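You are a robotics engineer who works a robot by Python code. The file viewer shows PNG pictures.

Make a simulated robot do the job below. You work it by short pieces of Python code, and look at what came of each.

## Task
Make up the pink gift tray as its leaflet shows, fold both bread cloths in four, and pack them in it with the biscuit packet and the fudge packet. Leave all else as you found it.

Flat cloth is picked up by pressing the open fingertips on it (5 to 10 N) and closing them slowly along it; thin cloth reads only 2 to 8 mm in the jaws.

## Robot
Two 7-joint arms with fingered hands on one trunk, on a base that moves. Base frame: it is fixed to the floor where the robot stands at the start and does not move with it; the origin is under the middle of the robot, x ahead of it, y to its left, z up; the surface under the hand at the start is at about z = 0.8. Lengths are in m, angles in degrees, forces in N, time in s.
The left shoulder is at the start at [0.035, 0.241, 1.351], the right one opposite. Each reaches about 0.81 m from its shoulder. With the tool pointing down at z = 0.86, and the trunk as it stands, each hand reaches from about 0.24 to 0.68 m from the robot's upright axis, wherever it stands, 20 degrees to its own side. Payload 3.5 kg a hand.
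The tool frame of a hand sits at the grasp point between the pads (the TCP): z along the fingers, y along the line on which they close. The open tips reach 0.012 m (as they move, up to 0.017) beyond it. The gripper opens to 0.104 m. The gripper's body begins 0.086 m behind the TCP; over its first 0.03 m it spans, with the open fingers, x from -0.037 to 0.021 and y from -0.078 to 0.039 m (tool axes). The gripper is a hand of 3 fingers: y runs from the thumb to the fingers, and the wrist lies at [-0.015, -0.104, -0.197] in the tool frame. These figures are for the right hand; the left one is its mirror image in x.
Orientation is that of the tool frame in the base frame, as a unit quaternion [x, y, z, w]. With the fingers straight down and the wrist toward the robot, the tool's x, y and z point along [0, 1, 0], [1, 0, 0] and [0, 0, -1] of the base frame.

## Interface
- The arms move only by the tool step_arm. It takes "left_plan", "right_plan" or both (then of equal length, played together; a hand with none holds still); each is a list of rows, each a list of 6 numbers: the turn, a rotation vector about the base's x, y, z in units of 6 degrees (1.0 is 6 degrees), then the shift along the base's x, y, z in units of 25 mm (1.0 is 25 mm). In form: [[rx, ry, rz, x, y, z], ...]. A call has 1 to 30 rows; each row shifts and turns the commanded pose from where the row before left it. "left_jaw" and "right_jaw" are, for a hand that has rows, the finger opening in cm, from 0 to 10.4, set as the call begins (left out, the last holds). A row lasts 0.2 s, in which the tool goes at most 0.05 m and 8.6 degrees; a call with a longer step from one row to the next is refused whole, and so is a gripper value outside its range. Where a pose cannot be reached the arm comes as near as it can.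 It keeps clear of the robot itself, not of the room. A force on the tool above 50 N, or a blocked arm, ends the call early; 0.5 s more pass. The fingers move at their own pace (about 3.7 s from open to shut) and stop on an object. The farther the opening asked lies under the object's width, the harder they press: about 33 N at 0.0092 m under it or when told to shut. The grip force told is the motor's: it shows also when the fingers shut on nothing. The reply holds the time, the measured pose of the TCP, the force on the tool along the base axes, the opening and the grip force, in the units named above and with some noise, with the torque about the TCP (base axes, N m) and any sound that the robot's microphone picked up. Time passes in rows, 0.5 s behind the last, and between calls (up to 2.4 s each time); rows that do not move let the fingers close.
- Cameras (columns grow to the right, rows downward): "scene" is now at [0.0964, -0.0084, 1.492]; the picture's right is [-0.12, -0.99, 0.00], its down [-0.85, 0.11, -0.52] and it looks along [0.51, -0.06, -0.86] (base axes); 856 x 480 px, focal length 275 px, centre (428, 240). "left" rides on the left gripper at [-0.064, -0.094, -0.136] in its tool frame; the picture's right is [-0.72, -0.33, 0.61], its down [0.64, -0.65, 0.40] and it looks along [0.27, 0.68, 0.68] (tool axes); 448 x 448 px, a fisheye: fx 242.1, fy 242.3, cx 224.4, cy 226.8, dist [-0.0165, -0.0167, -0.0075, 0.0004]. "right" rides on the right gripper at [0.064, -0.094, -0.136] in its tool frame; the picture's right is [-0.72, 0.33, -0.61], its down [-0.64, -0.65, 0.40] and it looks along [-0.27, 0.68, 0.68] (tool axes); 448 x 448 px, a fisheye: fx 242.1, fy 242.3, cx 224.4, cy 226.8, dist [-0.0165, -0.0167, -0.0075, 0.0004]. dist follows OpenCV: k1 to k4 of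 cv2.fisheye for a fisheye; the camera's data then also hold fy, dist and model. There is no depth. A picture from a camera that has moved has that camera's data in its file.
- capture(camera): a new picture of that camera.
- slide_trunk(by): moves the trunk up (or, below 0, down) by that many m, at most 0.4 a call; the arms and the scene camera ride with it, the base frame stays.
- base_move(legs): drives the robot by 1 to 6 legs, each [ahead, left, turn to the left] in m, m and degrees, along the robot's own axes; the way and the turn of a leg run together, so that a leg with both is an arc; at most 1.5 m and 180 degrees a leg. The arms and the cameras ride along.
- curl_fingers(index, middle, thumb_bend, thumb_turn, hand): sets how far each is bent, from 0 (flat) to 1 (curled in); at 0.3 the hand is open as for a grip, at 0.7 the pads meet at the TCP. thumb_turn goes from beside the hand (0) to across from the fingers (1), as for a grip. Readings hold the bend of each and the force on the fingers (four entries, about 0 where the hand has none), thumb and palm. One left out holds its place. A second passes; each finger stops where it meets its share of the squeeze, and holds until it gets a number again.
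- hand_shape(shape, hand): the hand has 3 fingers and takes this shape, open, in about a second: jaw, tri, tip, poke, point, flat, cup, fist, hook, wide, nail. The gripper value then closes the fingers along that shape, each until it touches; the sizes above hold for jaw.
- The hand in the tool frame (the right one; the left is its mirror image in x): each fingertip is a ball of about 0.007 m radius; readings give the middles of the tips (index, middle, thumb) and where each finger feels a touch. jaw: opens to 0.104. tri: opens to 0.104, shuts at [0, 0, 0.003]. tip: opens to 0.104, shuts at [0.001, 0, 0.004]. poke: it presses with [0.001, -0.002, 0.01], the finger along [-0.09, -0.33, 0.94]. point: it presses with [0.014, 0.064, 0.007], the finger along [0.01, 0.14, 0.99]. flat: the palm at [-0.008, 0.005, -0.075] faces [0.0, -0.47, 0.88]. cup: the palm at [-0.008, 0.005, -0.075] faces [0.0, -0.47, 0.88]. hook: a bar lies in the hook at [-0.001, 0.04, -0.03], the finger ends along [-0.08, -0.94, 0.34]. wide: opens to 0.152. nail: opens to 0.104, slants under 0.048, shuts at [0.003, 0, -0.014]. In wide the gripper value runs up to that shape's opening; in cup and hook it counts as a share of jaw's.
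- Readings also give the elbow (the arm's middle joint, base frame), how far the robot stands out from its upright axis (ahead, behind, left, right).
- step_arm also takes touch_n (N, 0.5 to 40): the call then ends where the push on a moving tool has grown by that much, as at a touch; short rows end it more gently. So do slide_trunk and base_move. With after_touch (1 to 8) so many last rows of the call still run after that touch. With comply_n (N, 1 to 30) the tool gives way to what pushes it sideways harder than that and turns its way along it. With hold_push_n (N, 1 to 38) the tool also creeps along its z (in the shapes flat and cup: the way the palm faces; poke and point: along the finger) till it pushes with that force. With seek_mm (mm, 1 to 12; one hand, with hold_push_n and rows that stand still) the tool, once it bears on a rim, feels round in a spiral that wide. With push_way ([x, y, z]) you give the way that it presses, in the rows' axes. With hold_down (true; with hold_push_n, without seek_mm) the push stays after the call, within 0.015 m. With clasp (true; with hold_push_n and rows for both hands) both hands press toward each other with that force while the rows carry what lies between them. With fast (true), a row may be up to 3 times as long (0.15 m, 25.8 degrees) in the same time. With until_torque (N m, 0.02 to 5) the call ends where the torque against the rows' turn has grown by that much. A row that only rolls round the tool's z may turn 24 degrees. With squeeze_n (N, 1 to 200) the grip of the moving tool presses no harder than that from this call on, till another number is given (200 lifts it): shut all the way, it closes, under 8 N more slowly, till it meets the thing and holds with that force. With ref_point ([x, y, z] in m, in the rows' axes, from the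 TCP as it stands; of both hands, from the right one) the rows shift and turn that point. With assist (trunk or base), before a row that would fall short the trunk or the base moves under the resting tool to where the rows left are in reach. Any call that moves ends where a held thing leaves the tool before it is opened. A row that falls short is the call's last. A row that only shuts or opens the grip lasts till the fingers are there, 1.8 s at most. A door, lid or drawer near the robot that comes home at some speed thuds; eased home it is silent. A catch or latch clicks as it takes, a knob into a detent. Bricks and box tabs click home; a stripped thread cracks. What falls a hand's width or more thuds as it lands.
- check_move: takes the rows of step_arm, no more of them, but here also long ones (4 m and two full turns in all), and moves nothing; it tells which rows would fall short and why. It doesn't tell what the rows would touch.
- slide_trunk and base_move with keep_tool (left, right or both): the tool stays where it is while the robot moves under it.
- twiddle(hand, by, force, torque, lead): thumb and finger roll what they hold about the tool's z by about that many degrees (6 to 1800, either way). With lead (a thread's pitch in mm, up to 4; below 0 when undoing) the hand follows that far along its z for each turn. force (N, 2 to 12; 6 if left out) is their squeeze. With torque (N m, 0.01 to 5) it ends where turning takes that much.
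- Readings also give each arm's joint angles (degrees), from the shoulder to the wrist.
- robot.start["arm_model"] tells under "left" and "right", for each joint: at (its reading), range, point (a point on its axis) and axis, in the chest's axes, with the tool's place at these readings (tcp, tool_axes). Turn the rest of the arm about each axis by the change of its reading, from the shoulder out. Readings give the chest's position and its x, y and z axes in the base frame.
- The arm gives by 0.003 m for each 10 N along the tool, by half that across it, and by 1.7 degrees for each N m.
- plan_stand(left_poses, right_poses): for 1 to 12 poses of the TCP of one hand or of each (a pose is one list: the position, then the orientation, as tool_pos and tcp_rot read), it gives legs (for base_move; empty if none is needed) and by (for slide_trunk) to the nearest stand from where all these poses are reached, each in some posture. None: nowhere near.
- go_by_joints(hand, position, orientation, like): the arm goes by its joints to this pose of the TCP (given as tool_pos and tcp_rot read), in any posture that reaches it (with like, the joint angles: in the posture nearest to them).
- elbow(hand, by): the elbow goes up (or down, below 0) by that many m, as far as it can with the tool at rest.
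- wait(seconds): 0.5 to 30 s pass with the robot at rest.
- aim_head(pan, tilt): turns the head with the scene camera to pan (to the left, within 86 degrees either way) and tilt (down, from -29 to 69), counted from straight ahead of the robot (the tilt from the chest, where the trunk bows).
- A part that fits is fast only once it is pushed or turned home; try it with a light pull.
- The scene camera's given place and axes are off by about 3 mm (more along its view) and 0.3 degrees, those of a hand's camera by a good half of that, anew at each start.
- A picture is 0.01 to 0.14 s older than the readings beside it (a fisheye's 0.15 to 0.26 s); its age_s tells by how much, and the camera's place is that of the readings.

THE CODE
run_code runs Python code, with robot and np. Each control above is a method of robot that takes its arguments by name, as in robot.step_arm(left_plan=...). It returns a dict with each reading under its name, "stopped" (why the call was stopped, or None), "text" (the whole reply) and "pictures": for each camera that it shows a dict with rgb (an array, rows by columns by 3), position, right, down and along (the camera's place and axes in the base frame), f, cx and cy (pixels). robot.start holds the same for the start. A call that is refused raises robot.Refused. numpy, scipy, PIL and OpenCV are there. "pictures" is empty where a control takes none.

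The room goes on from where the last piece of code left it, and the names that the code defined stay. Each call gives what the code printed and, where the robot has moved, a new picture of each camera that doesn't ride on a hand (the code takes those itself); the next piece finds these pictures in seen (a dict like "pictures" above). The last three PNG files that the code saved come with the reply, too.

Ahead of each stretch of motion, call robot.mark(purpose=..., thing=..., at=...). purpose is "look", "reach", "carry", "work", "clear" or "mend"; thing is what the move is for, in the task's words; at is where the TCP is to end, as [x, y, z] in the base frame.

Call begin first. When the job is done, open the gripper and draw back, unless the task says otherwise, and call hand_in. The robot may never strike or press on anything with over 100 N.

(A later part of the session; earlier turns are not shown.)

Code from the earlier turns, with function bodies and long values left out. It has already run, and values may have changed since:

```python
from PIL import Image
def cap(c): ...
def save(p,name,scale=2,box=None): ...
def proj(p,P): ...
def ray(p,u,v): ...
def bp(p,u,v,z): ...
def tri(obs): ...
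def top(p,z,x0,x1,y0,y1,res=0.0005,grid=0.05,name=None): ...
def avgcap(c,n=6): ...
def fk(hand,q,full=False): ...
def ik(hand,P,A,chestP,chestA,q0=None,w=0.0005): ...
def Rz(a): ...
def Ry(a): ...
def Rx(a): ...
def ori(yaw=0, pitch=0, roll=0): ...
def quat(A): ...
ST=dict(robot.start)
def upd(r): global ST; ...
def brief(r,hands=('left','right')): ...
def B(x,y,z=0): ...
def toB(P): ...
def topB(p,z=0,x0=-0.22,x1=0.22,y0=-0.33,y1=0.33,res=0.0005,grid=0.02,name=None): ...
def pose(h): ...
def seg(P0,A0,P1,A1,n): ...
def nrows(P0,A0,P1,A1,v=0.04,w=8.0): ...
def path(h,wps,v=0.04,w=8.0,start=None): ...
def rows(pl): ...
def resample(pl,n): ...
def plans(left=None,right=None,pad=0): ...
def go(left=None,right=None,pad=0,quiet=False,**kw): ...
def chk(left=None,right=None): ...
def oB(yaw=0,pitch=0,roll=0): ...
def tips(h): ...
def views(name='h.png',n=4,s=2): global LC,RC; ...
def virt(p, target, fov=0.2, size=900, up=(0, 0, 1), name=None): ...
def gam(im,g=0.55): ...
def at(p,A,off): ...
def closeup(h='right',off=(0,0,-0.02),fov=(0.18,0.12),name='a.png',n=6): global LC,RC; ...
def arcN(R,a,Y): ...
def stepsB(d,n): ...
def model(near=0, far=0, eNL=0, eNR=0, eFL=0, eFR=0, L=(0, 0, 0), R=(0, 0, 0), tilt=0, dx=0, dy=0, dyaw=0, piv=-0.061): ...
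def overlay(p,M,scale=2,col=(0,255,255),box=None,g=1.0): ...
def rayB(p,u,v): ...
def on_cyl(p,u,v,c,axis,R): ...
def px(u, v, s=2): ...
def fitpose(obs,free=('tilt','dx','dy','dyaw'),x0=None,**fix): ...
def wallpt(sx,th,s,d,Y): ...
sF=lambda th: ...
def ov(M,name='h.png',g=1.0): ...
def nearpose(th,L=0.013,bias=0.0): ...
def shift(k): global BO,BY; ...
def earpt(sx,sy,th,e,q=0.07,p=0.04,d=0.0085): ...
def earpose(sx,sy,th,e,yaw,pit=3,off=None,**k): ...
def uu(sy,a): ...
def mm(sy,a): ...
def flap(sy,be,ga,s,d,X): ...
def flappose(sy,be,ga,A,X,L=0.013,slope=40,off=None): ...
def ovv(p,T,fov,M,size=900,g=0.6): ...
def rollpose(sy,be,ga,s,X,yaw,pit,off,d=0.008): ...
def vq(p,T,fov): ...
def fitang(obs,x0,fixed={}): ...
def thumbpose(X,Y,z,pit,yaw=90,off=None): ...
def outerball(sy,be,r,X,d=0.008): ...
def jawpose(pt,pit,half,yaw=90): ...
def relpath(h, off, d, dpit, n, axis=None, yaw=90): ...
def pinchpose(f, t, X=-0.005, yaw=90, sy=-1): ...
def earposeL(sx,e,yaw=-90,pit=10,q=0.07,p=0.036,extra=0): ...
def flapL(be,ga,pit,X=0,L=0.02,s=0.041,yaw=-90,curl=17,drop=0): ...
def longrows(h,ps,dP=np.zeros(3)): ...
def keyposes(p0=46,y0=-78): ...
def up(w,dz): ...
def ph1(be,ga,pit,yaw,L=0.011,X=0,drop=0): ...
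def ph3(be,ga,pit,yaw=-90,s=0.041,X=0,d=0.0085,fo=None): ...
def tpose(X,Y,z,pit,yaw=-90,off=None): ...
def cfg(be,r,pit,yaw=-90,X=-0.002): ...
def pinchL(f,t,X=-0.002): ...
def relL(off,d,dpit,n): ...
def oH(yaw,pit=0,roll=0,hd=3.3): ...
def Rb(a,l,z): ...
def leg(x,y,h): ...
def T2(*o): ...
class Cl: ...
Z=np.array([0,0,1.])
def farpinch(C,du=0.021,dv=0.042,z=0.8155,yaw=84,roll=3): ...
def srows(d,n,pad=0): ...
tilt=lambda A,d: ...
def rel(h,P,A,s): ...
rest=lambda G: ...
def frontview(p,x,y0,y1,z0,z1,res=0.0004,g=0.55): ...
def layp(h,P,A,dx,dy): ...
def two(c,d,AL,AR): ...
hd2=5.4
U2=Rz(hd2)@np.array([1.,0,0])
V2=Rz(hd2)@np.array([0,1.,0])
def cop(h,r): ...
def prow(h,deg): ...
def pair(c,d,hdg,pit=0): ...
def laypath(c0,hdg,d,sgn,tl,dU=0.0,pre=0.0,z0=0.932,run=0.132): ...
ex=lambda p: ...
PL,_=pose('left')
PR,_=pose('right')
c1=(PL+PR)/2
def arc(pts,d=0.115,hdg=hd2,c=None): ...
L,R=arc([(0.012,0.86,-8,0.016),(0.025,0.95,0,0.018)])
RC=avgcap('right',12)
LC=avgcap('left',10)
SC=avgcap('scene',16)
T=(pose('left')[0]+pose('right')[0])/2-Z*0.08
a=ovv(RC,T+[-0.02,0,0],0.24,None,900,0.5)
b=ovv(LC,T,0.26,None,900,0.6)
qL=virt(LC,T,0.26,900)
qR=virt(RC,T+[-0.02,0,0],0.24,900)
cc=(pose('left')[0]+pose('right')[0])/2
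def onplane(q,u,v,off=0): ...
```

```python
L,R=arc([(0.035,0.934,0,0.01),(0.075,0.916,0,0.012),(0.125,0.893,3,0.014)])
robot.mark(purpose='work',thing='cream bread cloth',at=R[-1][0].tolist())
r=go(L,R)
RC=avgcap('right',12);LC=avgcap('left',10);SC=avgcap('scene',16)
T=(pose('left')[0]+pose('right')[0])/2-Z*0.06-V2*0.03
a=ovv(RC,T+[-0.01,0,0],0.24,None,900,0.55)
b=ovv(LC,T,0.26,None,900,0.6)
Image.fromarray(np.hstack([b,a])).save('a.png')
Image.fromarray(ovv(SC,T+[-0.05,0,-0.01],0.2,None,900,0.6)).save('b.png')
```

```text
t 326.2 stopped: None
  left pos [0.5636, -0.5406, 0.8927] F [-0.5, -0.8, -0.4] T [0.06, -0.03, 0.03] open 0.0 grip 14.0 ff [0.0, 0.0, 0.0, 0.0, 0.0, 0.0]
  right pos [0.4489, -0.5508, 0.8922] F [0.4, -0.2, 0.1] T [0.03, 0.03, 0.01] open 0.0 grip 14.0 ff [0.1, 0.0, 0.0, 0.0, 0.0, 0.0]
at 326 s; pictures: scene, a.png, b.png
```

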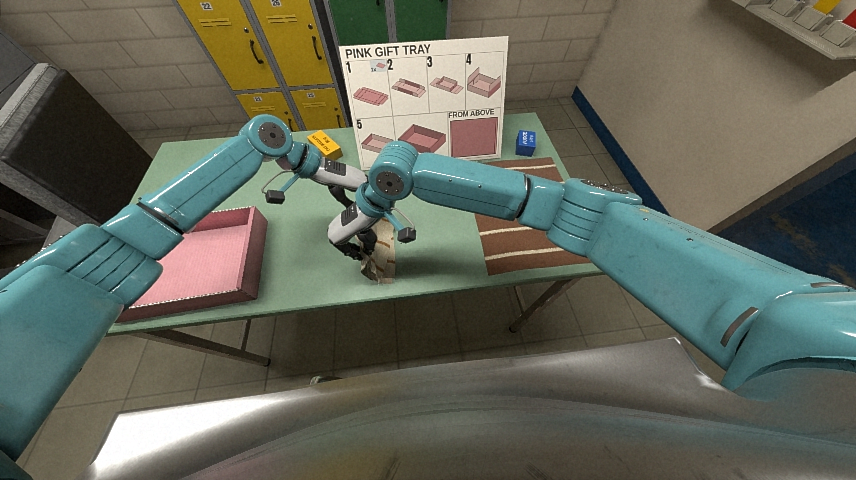

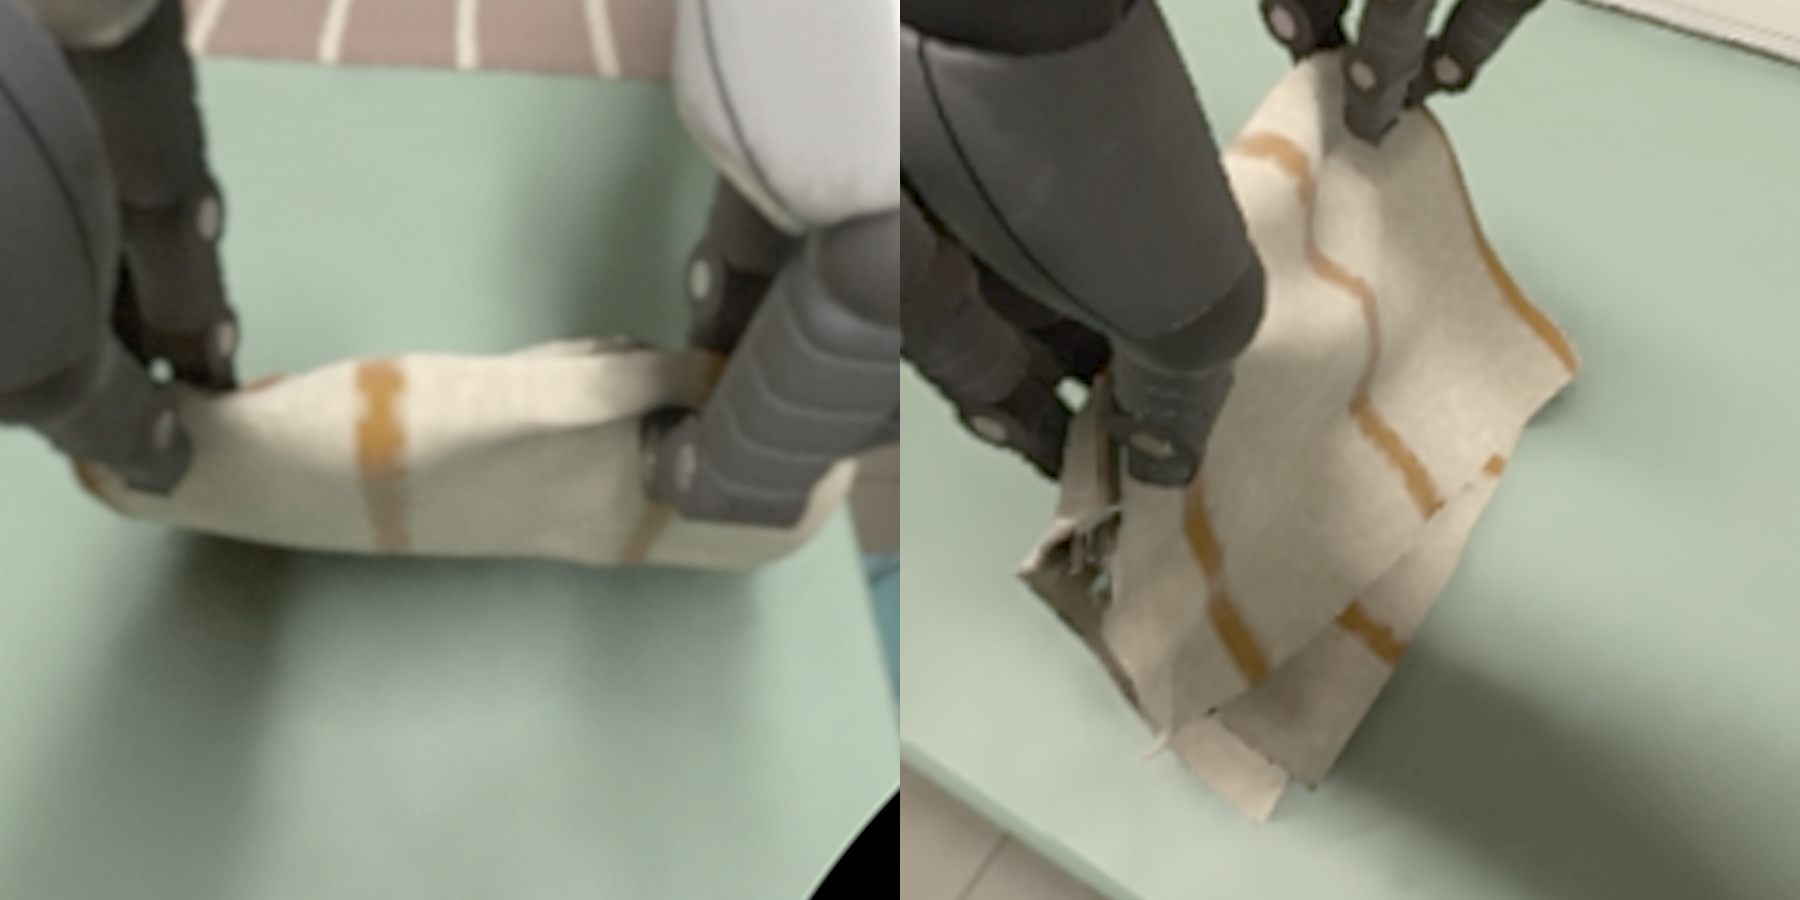

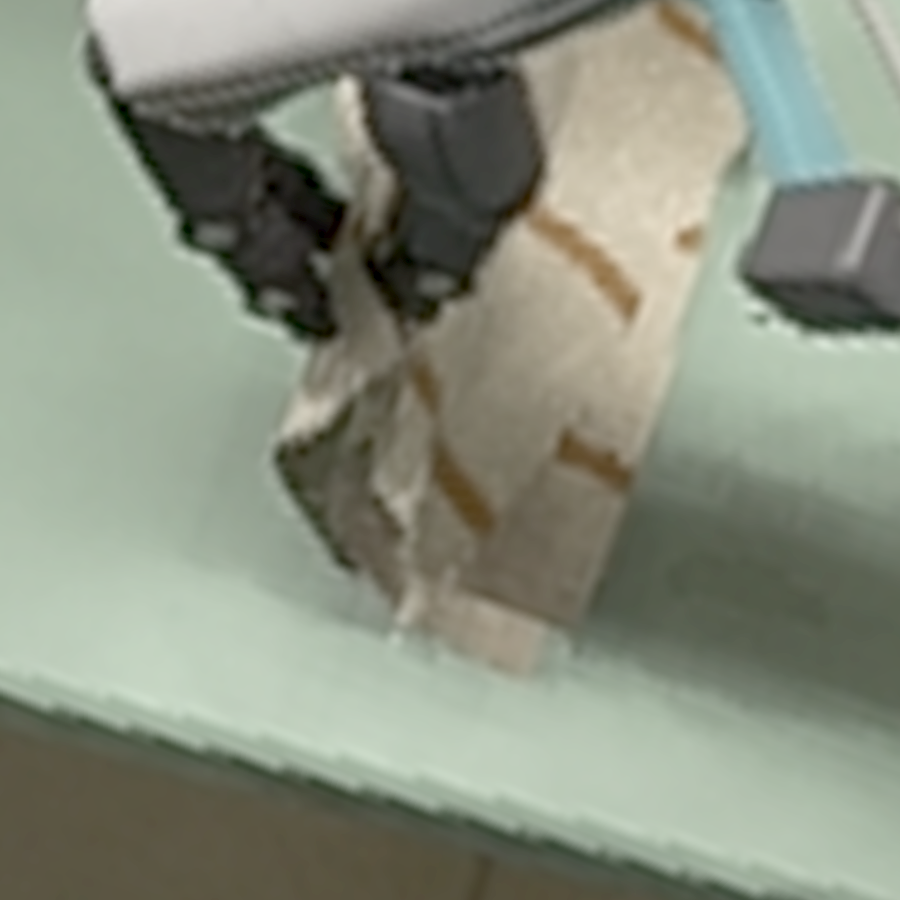

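```python
L,R=arc([(0.165,0.862,7,0.016),(0.203,0.831,12,0.014),(0.212,0.823,12,0.008)],c=c1+U2*0.007)
r=chk(L,R)
if 'every row' in r['text']:
    robot.mark(purpose='work',thing='cream bread cloth',at=R[-1][0].tolist())
    r=go(L,R)
    RC=avgcap('right',12);LC=avgcap('left',10);SC=avgcap('scene',10)
    T=(pose('left')[0]+pose('right')[0])/2-Z*0.01-V2*0.05
    a=ovv(RC,T+[-0.02,0,0],0.26,None,900,0.55)
    b=ovv(LC,T+V2*0.03,0.26,None,900,0.6)
    Image.fromarray(np.hstack([b,a])).save('a.png')
```

```text
every row is in reach
left fingertips at the last pose, as now bent (base frame): [[0.555, -0.457, 0.819], [0.574, -0.458, 0.819], [0.562, -0.443, 0.816]]
right fingertips at the last pose, as now bent (base frame): [[0.44, -0.462, 0.819], [0.459, -0.462, 0.818], [0.449, -0.476, 0.823]]
t 328.9 stopped: None
  left pos [0.5629, -0.4526, 0.8223] F [-0.5, -0.9, -0.5] T [0.03, 0.0, 0.03] open 0.0 grip 13.7 ff [0.0, 0.0, 0.0, 0.0, 0.0, 0.0]
  right pos [0.4481, -0.4629, 0.8234] F [0.7, -0.7, 1.8] T [0.07, 0.03, -0.01] open 0.0 grip 13.9 ff [0.0, 0.0, 0.0, 0.0, 0.0, 0.0]
at 329 s; pictures: scene, a.png
```

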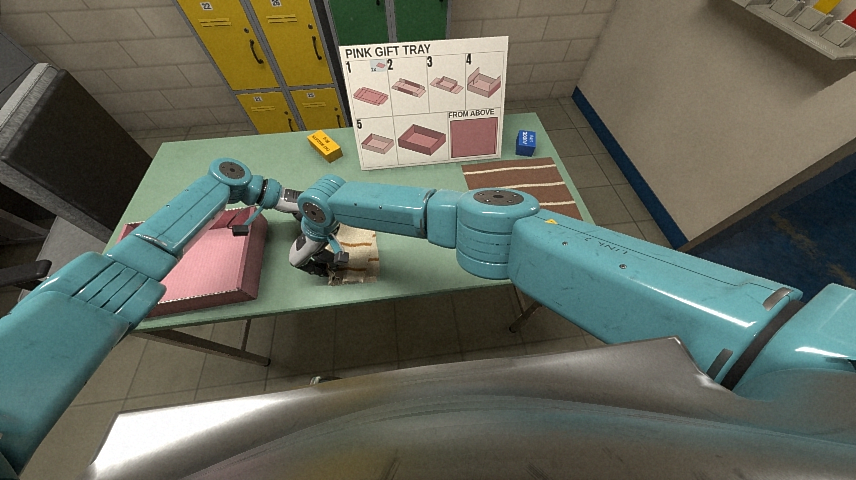

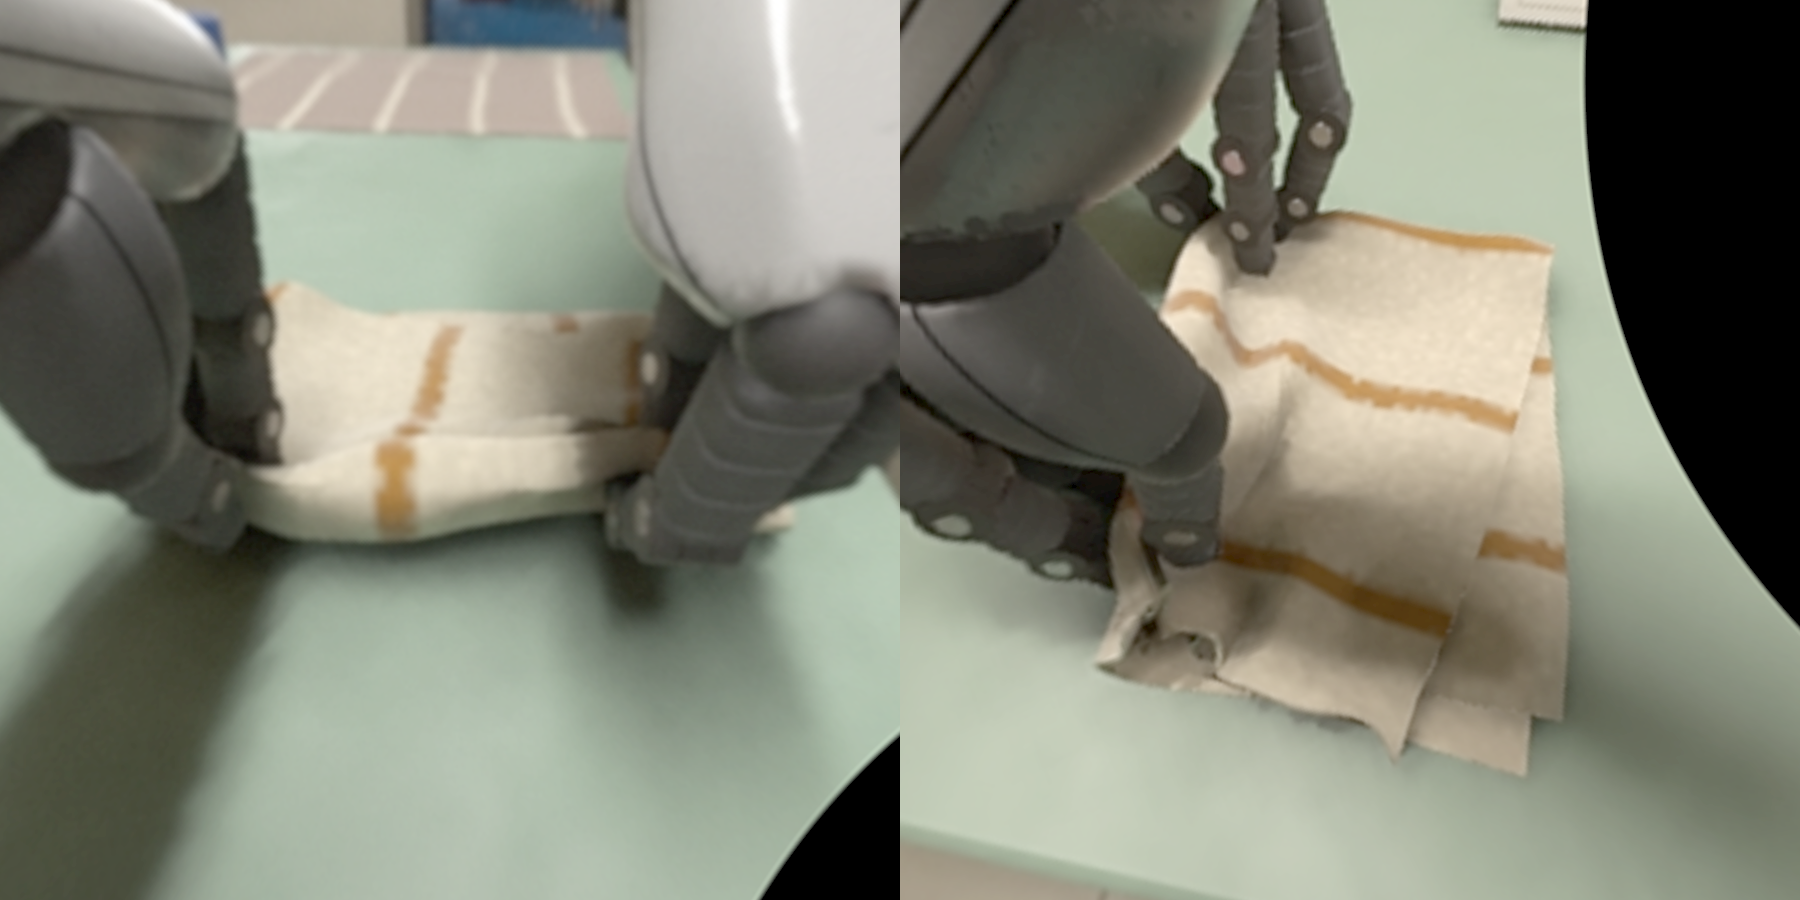

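```python
L,R=arc([(0.214,0.824,12,0.0005),(0.235,0.826,5,0.006),(0.25,0.86,0,0.018)],c=c1+U2*0.007)
print(len(L));r=chk(L,R)
if 'every row' in r['text']:
    robot.mark(purpose='clear',thing='cream bread cloth',at=R[-1][0].tolist())
    r=go(L,R,left_jaw=3.0,right_jaw=3.0)
    RC=avgcap('right',12);LC=avgcap('left',10);SC=avgcap('scene',10)
    T=np.array([0.50,-0.505,0.81])
    a=ovv(RC,T,0.26,None,900,0.55)
    b=ovv(LC,T,0.26,None,900,0.6)
    Image.fromarray(np.hstack([b,a])).save('a.png')
```

```text
14
every row is in reach
left fingertips at the last pose, as now bent (base frame): [[0.551, -0.419, 0.856], [0.57, -0.419, 0.855], [0.558, -0.404, 0.855]]
right fingertips at the last pose, as now bent (base frame): [[0.436, -0.424, 0.856], [0.455, -0.424, 0.856], [0.445, -0.439, 0.857]]
t 332.1 stopped: None
  left pos [0.559, -0.4148, 0.8602] F [-0.7, -0.6, -0.5] T [0.05, -0.09, 0.04] open 0.0322 grip 0.1 ff [0.1, 0.0, 0.0, 0.0, 0.1, 0.1]
  right pos [0.4445, -0.4261, 0.8597] F [0.5, -0.6, -0.2] T [0.08, 0.06, 0.02] open 0.031 grip 0.1 ff [0.0, 0.0, 0.0, 0.1, 0.0, 0.1]
at 332 s; pictures: scene, a.png
```

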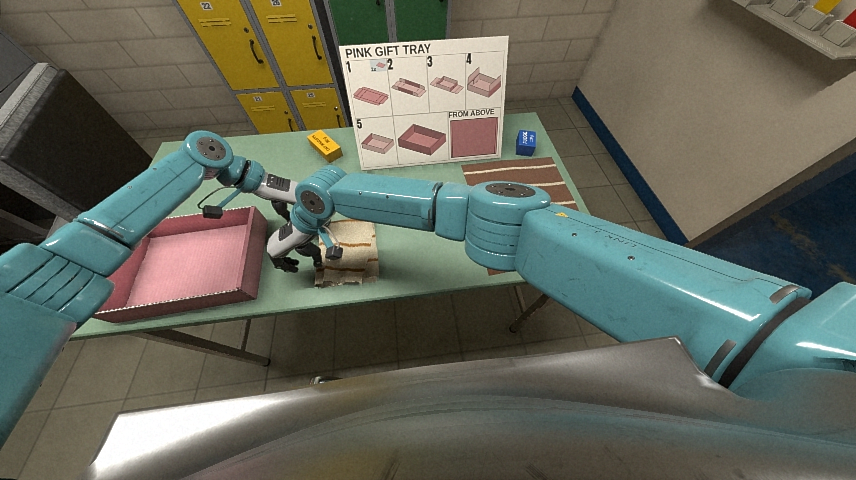

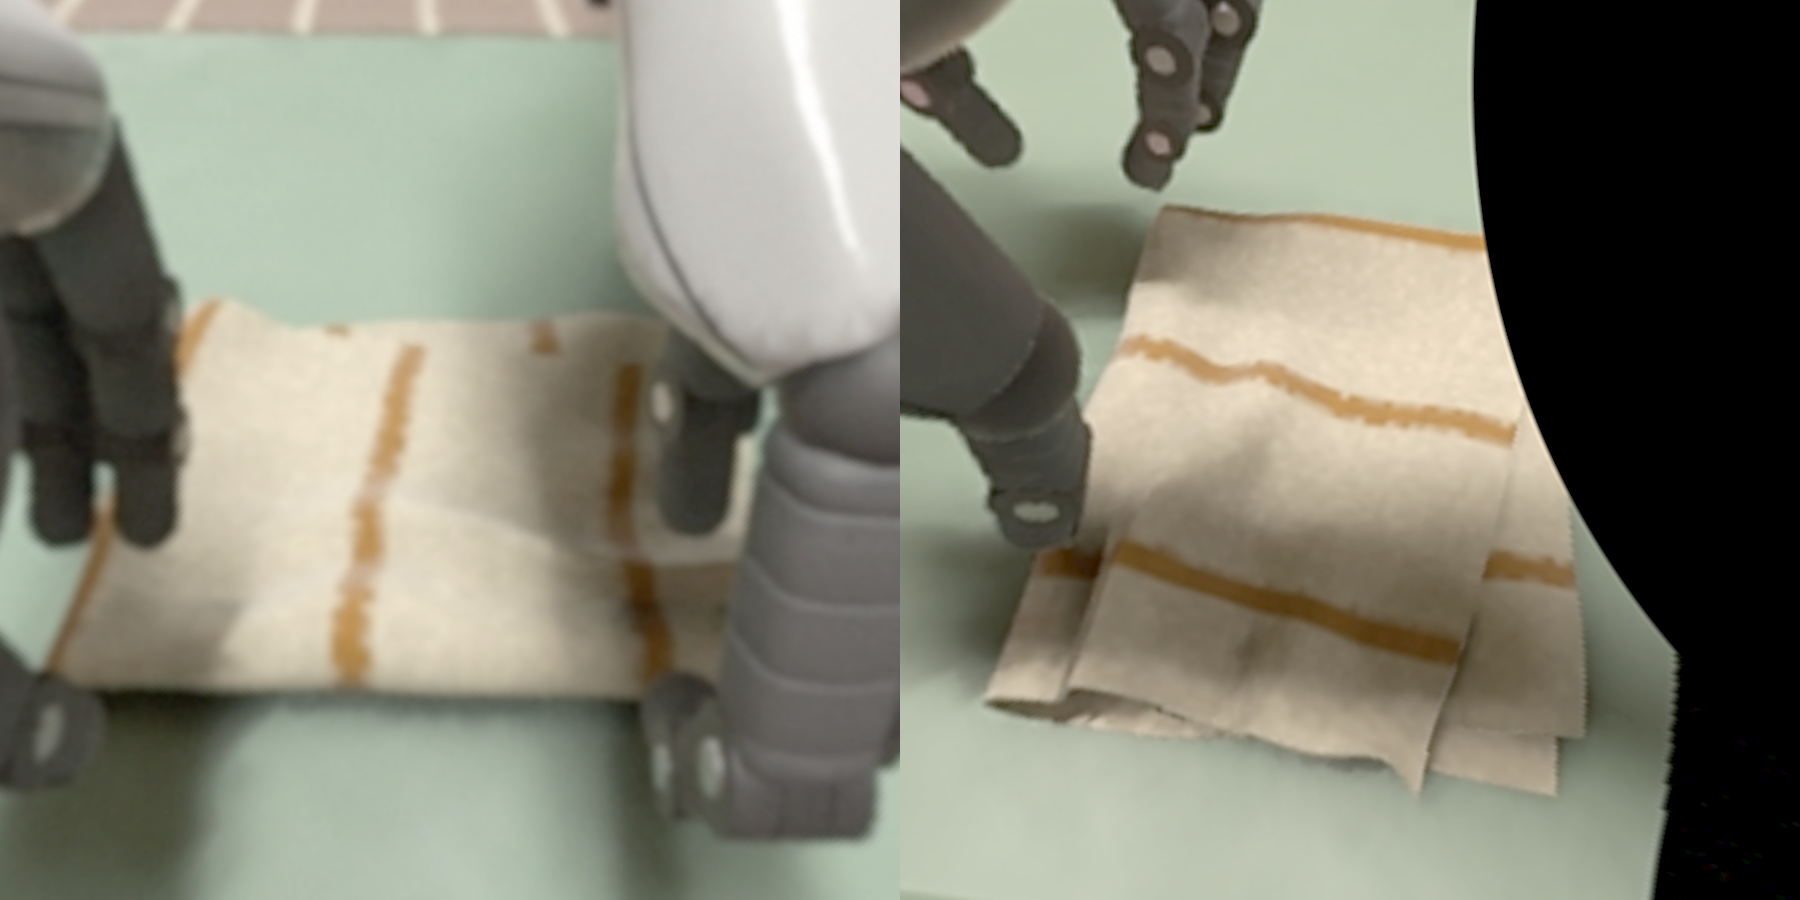

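```python
b=gam(top(RC,0.808,0.38,0.62,-0.61,-0.40,res=0.00025,grid=0.02),0.6)
a=gam(top(LC,0.808,0.38,0.62,-0.61,-0.40,res=0.00025,grid=0.02),0.6)
Image.fromarray(np.hstack([a,b])).save('b.png')
qR=virt(RC,T,0.26,900);qL=virt(LC,T,0.26,900)
print('pleat at stripe',T2((qR,215,552),(qL,630,562)).round(4),'spine at stripe',T2((qR,142,562),(qL,657,672)).round(4),'stripe end',T2((qR,555,655),(qL,628,367)).round(4))
```

```text
pleat at stripe [ 0.4529 -0.4558  0.8255] spine at stripe [ 0.4486 -0.4336  0.8158] stripe end [ 0.4463 -0.5415  0.813 ]
at 332 s; pictures: b.png
```

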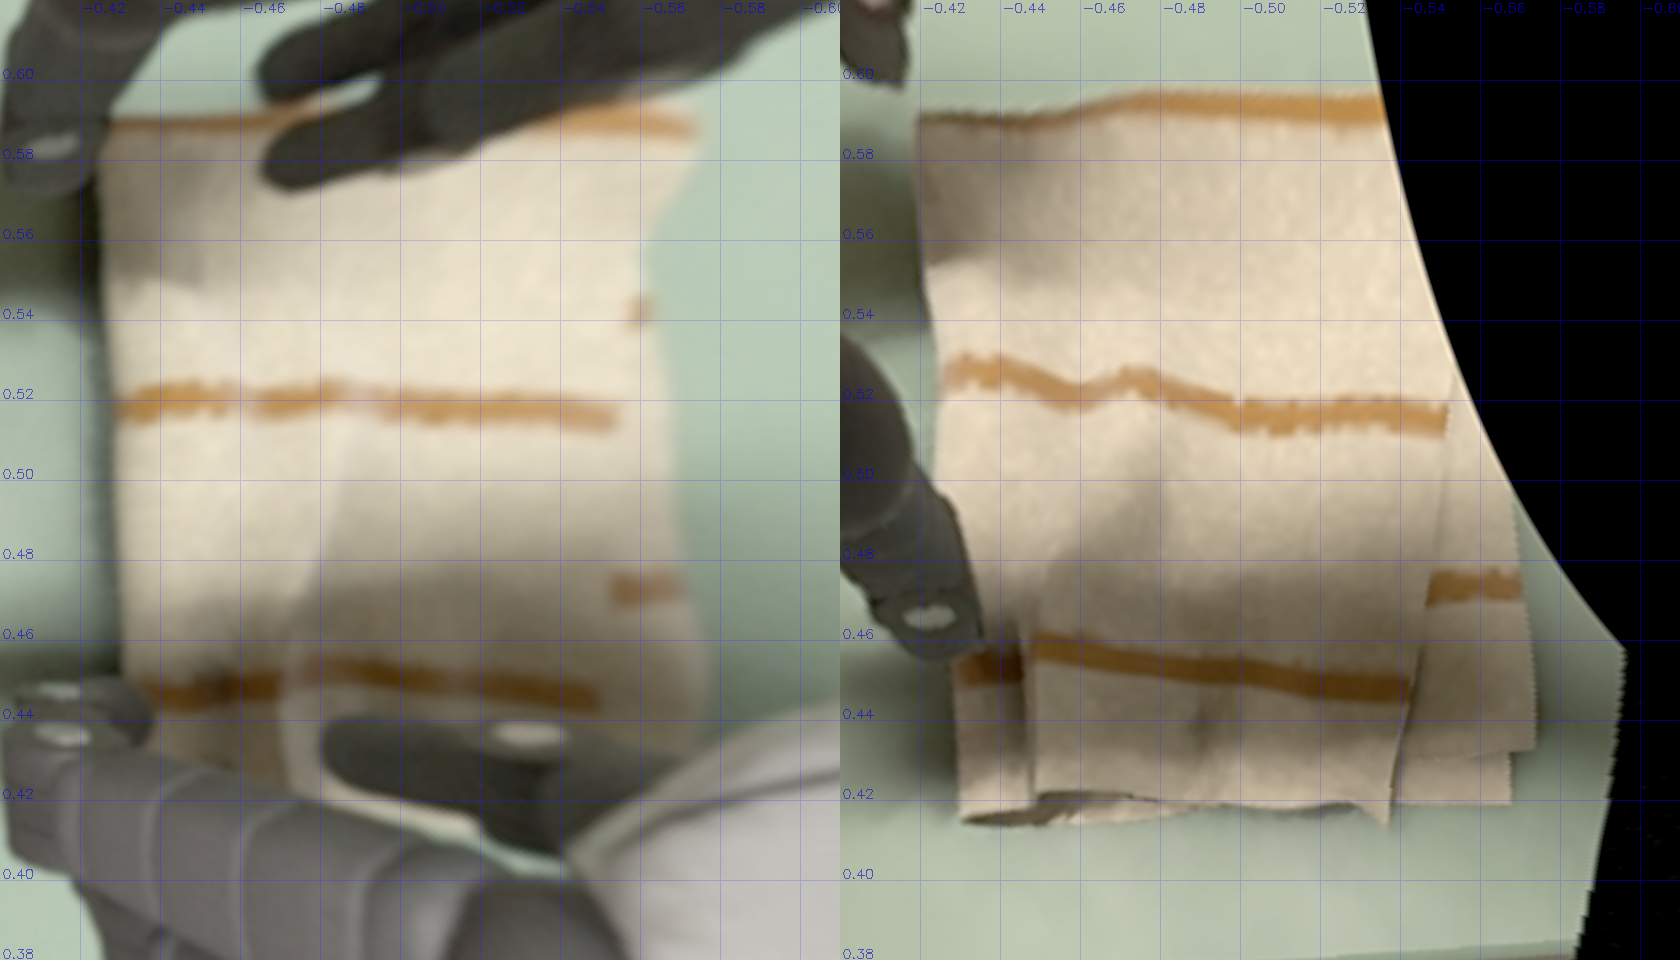

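```python
robot.mark(purpose='reach',thing='brown bread cloth',at=[0.61,-1.07,0.83])
r=upd(robot.base_move(legs=[leg(0.085,-0.99,3.6)]));print(r['stopped'],r['robot x, y, heading'],r['left_tool_pos'],r['right_tool_pos'],r['stands out'])
SC=avgcap('scene',10);top(SC,0.802,0.38,0.92,-1.18,-0.72,res=0.0005,grid=0.05,name='t.png')
views(n=4)
```

```text
None [0.0848, -0.9804, 3.5] [0.5909, -0.727, 0.8601] [0.4762, -0.7378, 0.8595] [0.58, 0.24, 0.48, 0.31]
at 335 s; pictures: scene, t.png, h.png
```

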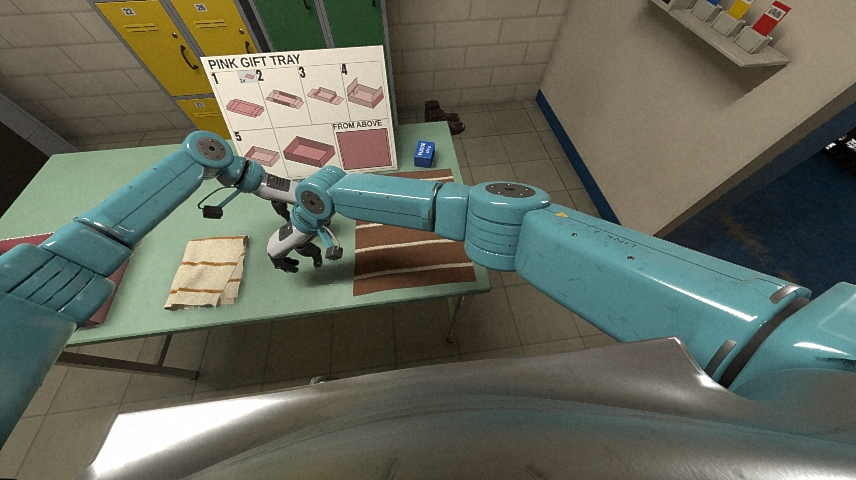

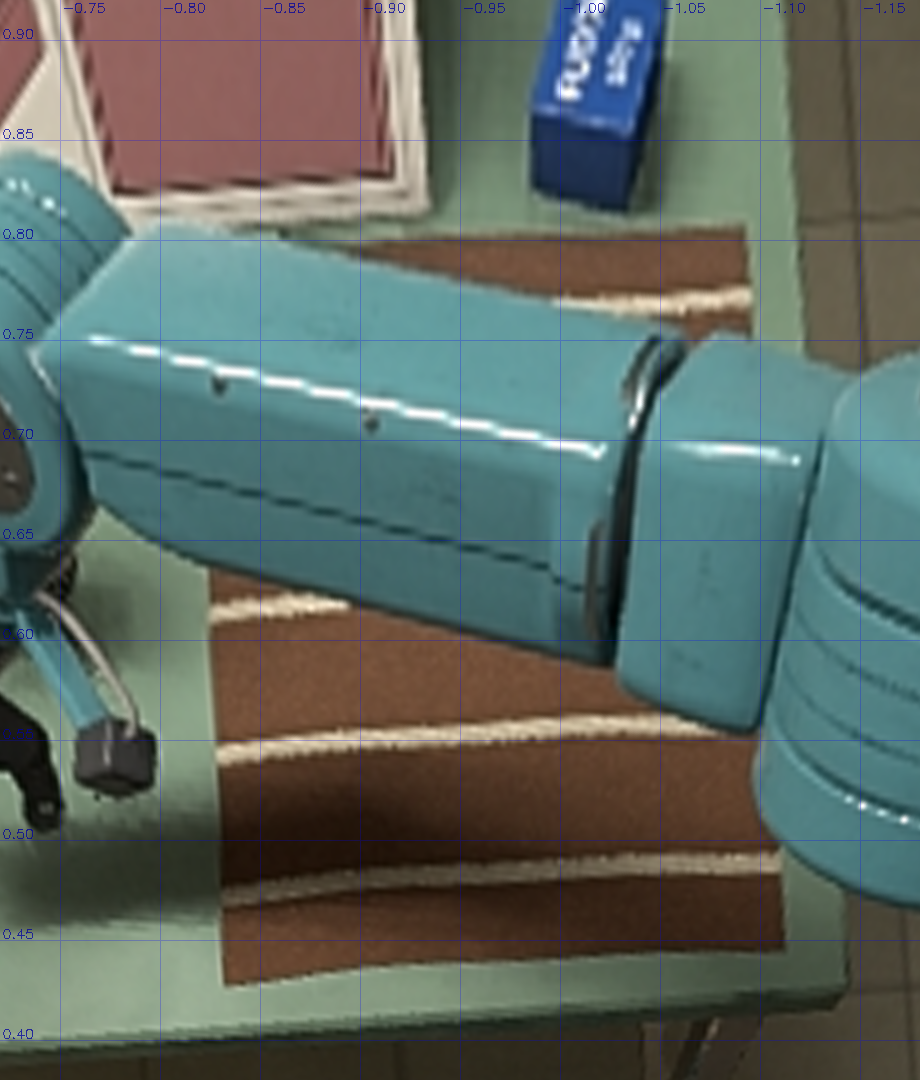

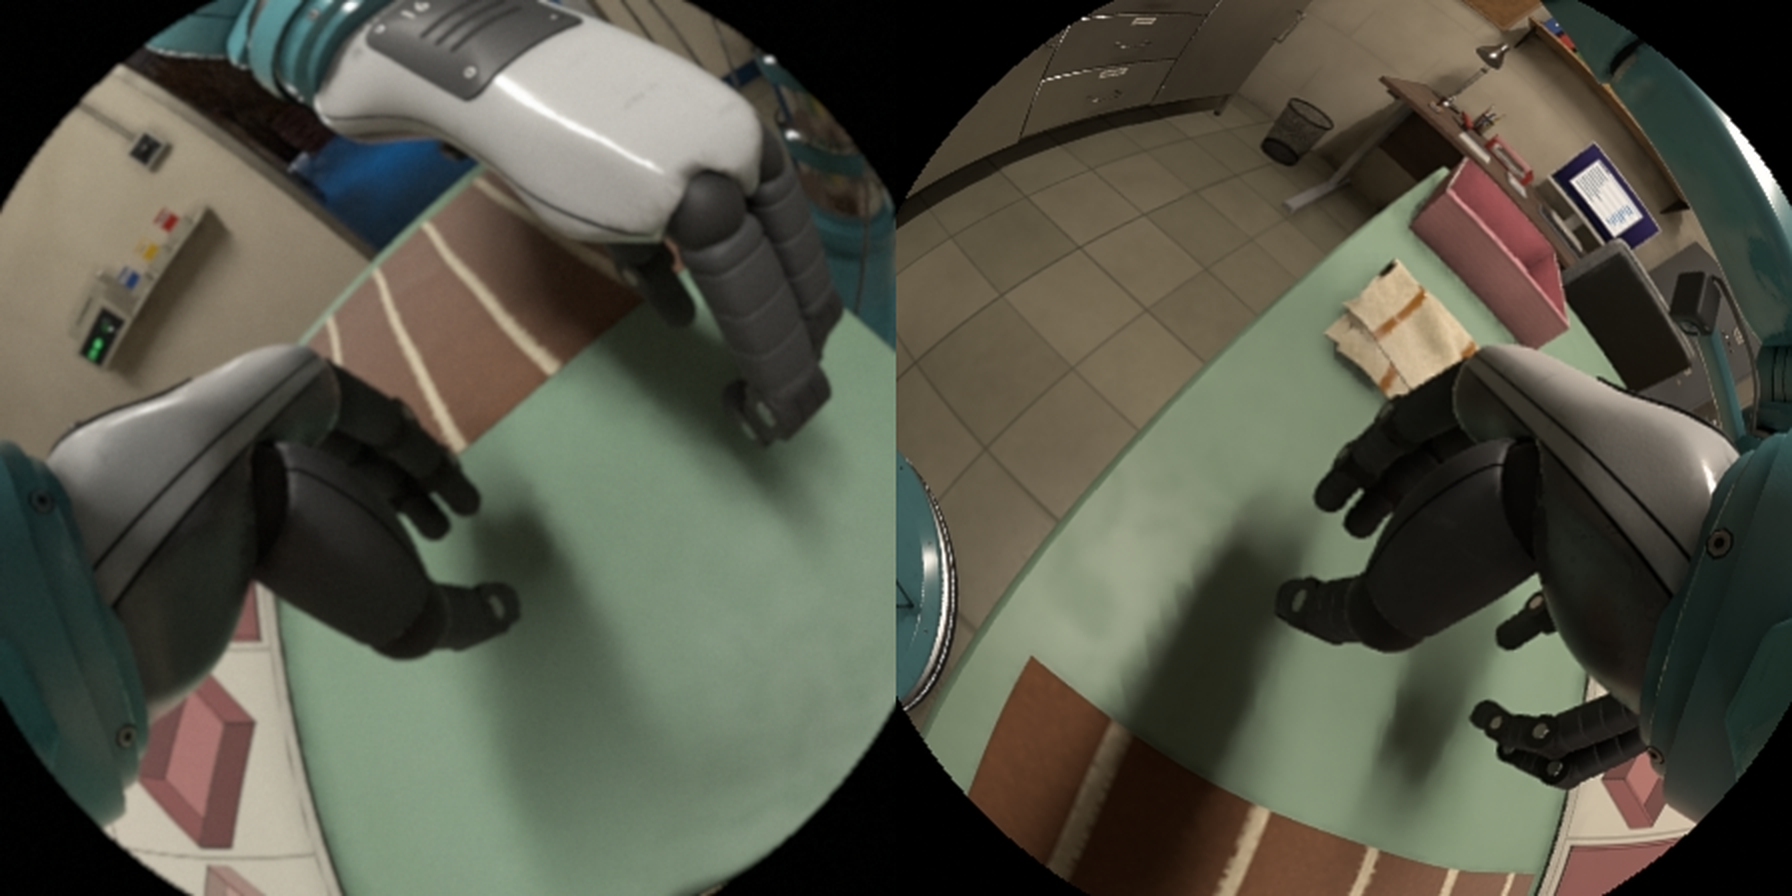

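```python
Bc=Cl(np.array([0.4205,-0.831,0]),np.array([0.438,-1.111,0]),np.array([0.7805,-0.808,0]),np.array([0.798,-1.0915,0]));print(Bc.c,Bc.hd,Bc.len,Bc.wid)
hb=Bc.hd;Ub=Rz(hb)@np.array([1.,0,0]);Vb=Rz(hb)@np.array([0,1.,0]);cb=np.array([Bc.c[0],Bc.c[1],0]);db=0.218
Ab=ori(hb,0.2,0)
PLt=cb+Vb*db/2+Z*0.826;PRt=cb-Vb*db/2+Z*0.826
R=path('right',[((0.51,-0.93,0.865),ori(55,0,0),0.04),(PRt+[-0.015,0.012,0.02],ori(hb+4,0,0),0.03),(PRt,Ab,0.012)])
PL,AL0=pose('left')
L=path('left',[(PL+[0,-0.02,0.003],ori(-65,0,0),0.005),(PLt+[0,0.012,0.02],ori(hb-4,0,0),0.016),(PLt,Ab,0.012)])
print(len(L),len(R));r=chk(L,R)
if 'every row' in r['text']:
    robot.mark(purpose='reach',thing='brown bread cloth',at=PRt.tolist())
    r=go(L,R,left_jaw=4.8,right_jaw=4.8)
    views(n=6)
    a=gam(top(LC,0.802,0.50,0.83,-0.96,-0.78,res=0.0003,grid=0.02),0.55)
    b=gam(top(RC,0.802,0.50,0.83,-1.14,-0.96,res=0.0003,grid=0.02),0.55)
    Image.fromarray(np.hstack([a,b])).save('b.png')
```

```text
[ 0.60925  -0.960375  0.      ] 3.378122739294209 0.36062662477970203 0.28229162242856654
17 15
every row is in reach
left fingertips at the last pose, as now bent (base frame): [[0.625, -0.856, 0.822], [0.625, -0.839, 0.822], [0.579, -0.853, 0.823]]
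right fingertips at the last pose, as now bent (base frame): [[0.638, -1.061, 0.823], [0.639, -1.078, 0.822], [0.591, -1.07, 0.823]]
t 338.2 stopped: None
  left pos [0.6022, -0.8521, 0.8259] F [0.3, 0.2, 0.5] T [-0.02, 0.07, -0.01] open 0.0473 grip 0.1 ff [0.1, 0.1, 0.0, 0.1, 0.1, 0.0]
  right pos [0.6154, -1.0685, 0.8263] F [-0.1, 0.3, -0.2] T [-0.03, -0.01, -0.02] open 0.0461 grip 0.1 ff [0.1, 0.0, 0.0, 0.0, 0.1, 0.0]
at 338 s; pictures: scene, h.png, b.png
```

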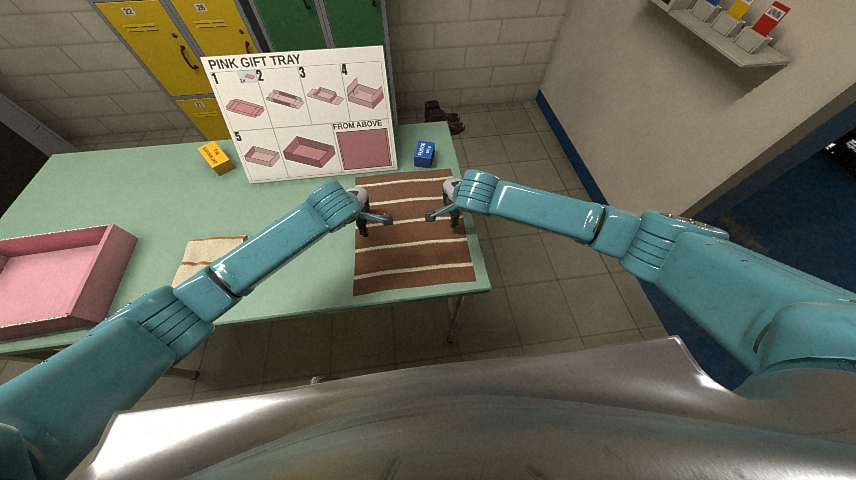

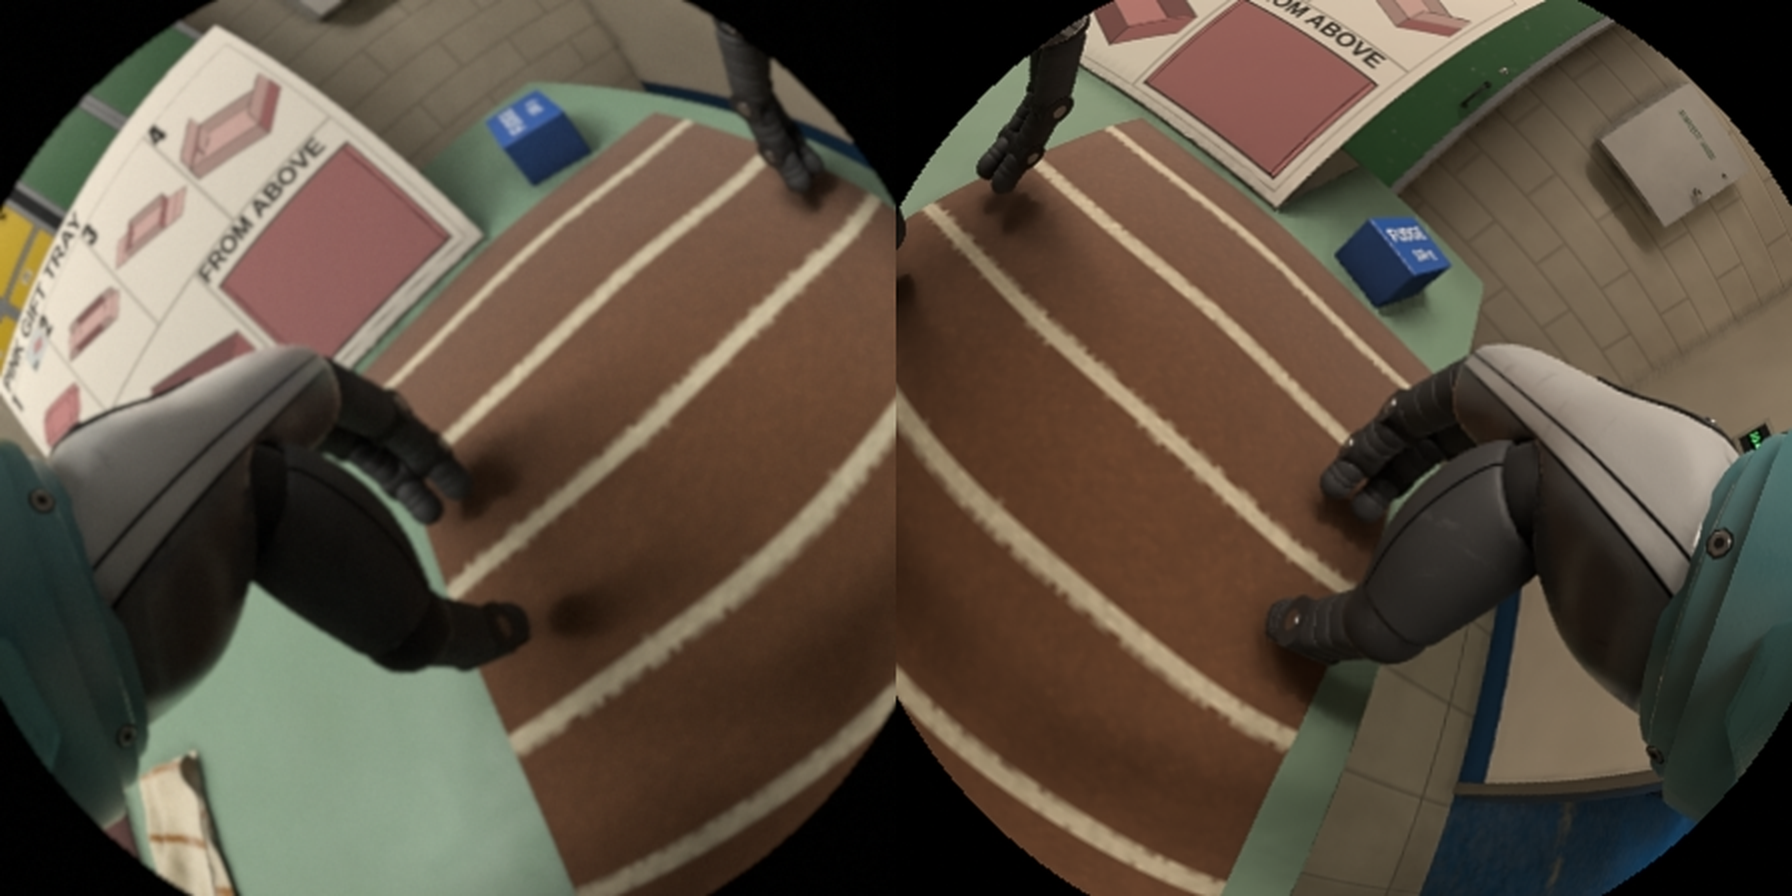

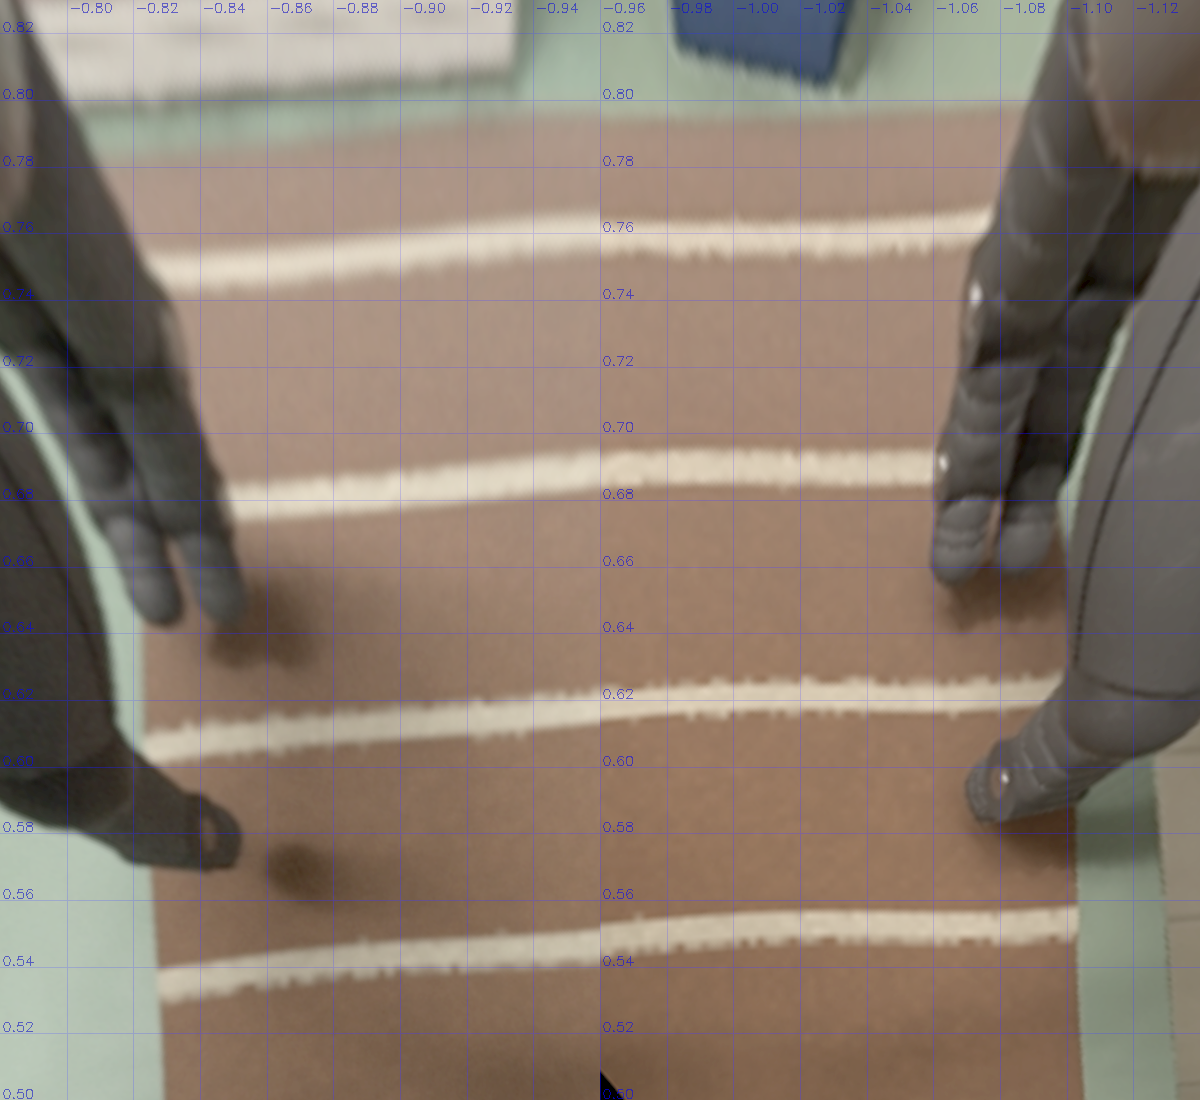

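```python
L=path('left',[((0.605,-0.854,0.816),Ab,0.005)]);R=path('right',[((0.617,-1.069,0.816),Ab,0.005)])
r=go(L,R,quiet=True);T0={h:np.array(r[h+'_torque']) for h in('left','right')};F0={h:np.array(r[h+'_contact_force']) for h in('left','right')}
r=upd(robot.step_arm(left_plan=srows([0,0,-0.003],2,2),right_plan=srows([0,0,-0.003],2,2),hold_push_n=7,push_way=[0,0,-1]));brief(r)
print('cop in tool frame',cop('left',r),cop('right',r),r['left_fingertips'],r['right_fingertips'])
for h in('left','right'): print(h,np.degrees(np.arcsin(pose(h)[1][2,1])).round(2))
```

```text
t 340.3 stopped: None
  left pos [0.6059, -0.8545, 0.8119] F [-1.2, 0.7, 9.7] T [0.05, 0.14, 0.02] open 0.0478 grip 0.1 ff [0.1, 0.0, 0.0, 0.1, 0.6, 0.1]
  right pos [0.6172, -1.0685, 0.8127] F [-0.1, -0.7, 7.1] T [-0.02, 0.08, 0.02] open 0.0481 grip 0.0 ff [0.0, 0.0, 0.0, 0.1, 0.0, 0.0]
  >> left_mean force: [-0.93, 0.49, 9.04]
  >> right_mean force: [-0.76, -1.18, 9.59]
cop in tool frame [ 0.0032 -0.0179 -0.0002] [-0.0091 -0.0044  0.    ] [[-0.0056, 0.0302, 0.0048], [0.0108, 0.0316, 0.0035], [0.001, -0.0331, 0.0032]] [[0.0062, 0.0314, 0.0042], [-0.0106, 0.0313, 0.0035], [-0.0003, -0.0328, 0.003]]
left 0.64
right 0.4
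at 340 s; pictures: scene
```

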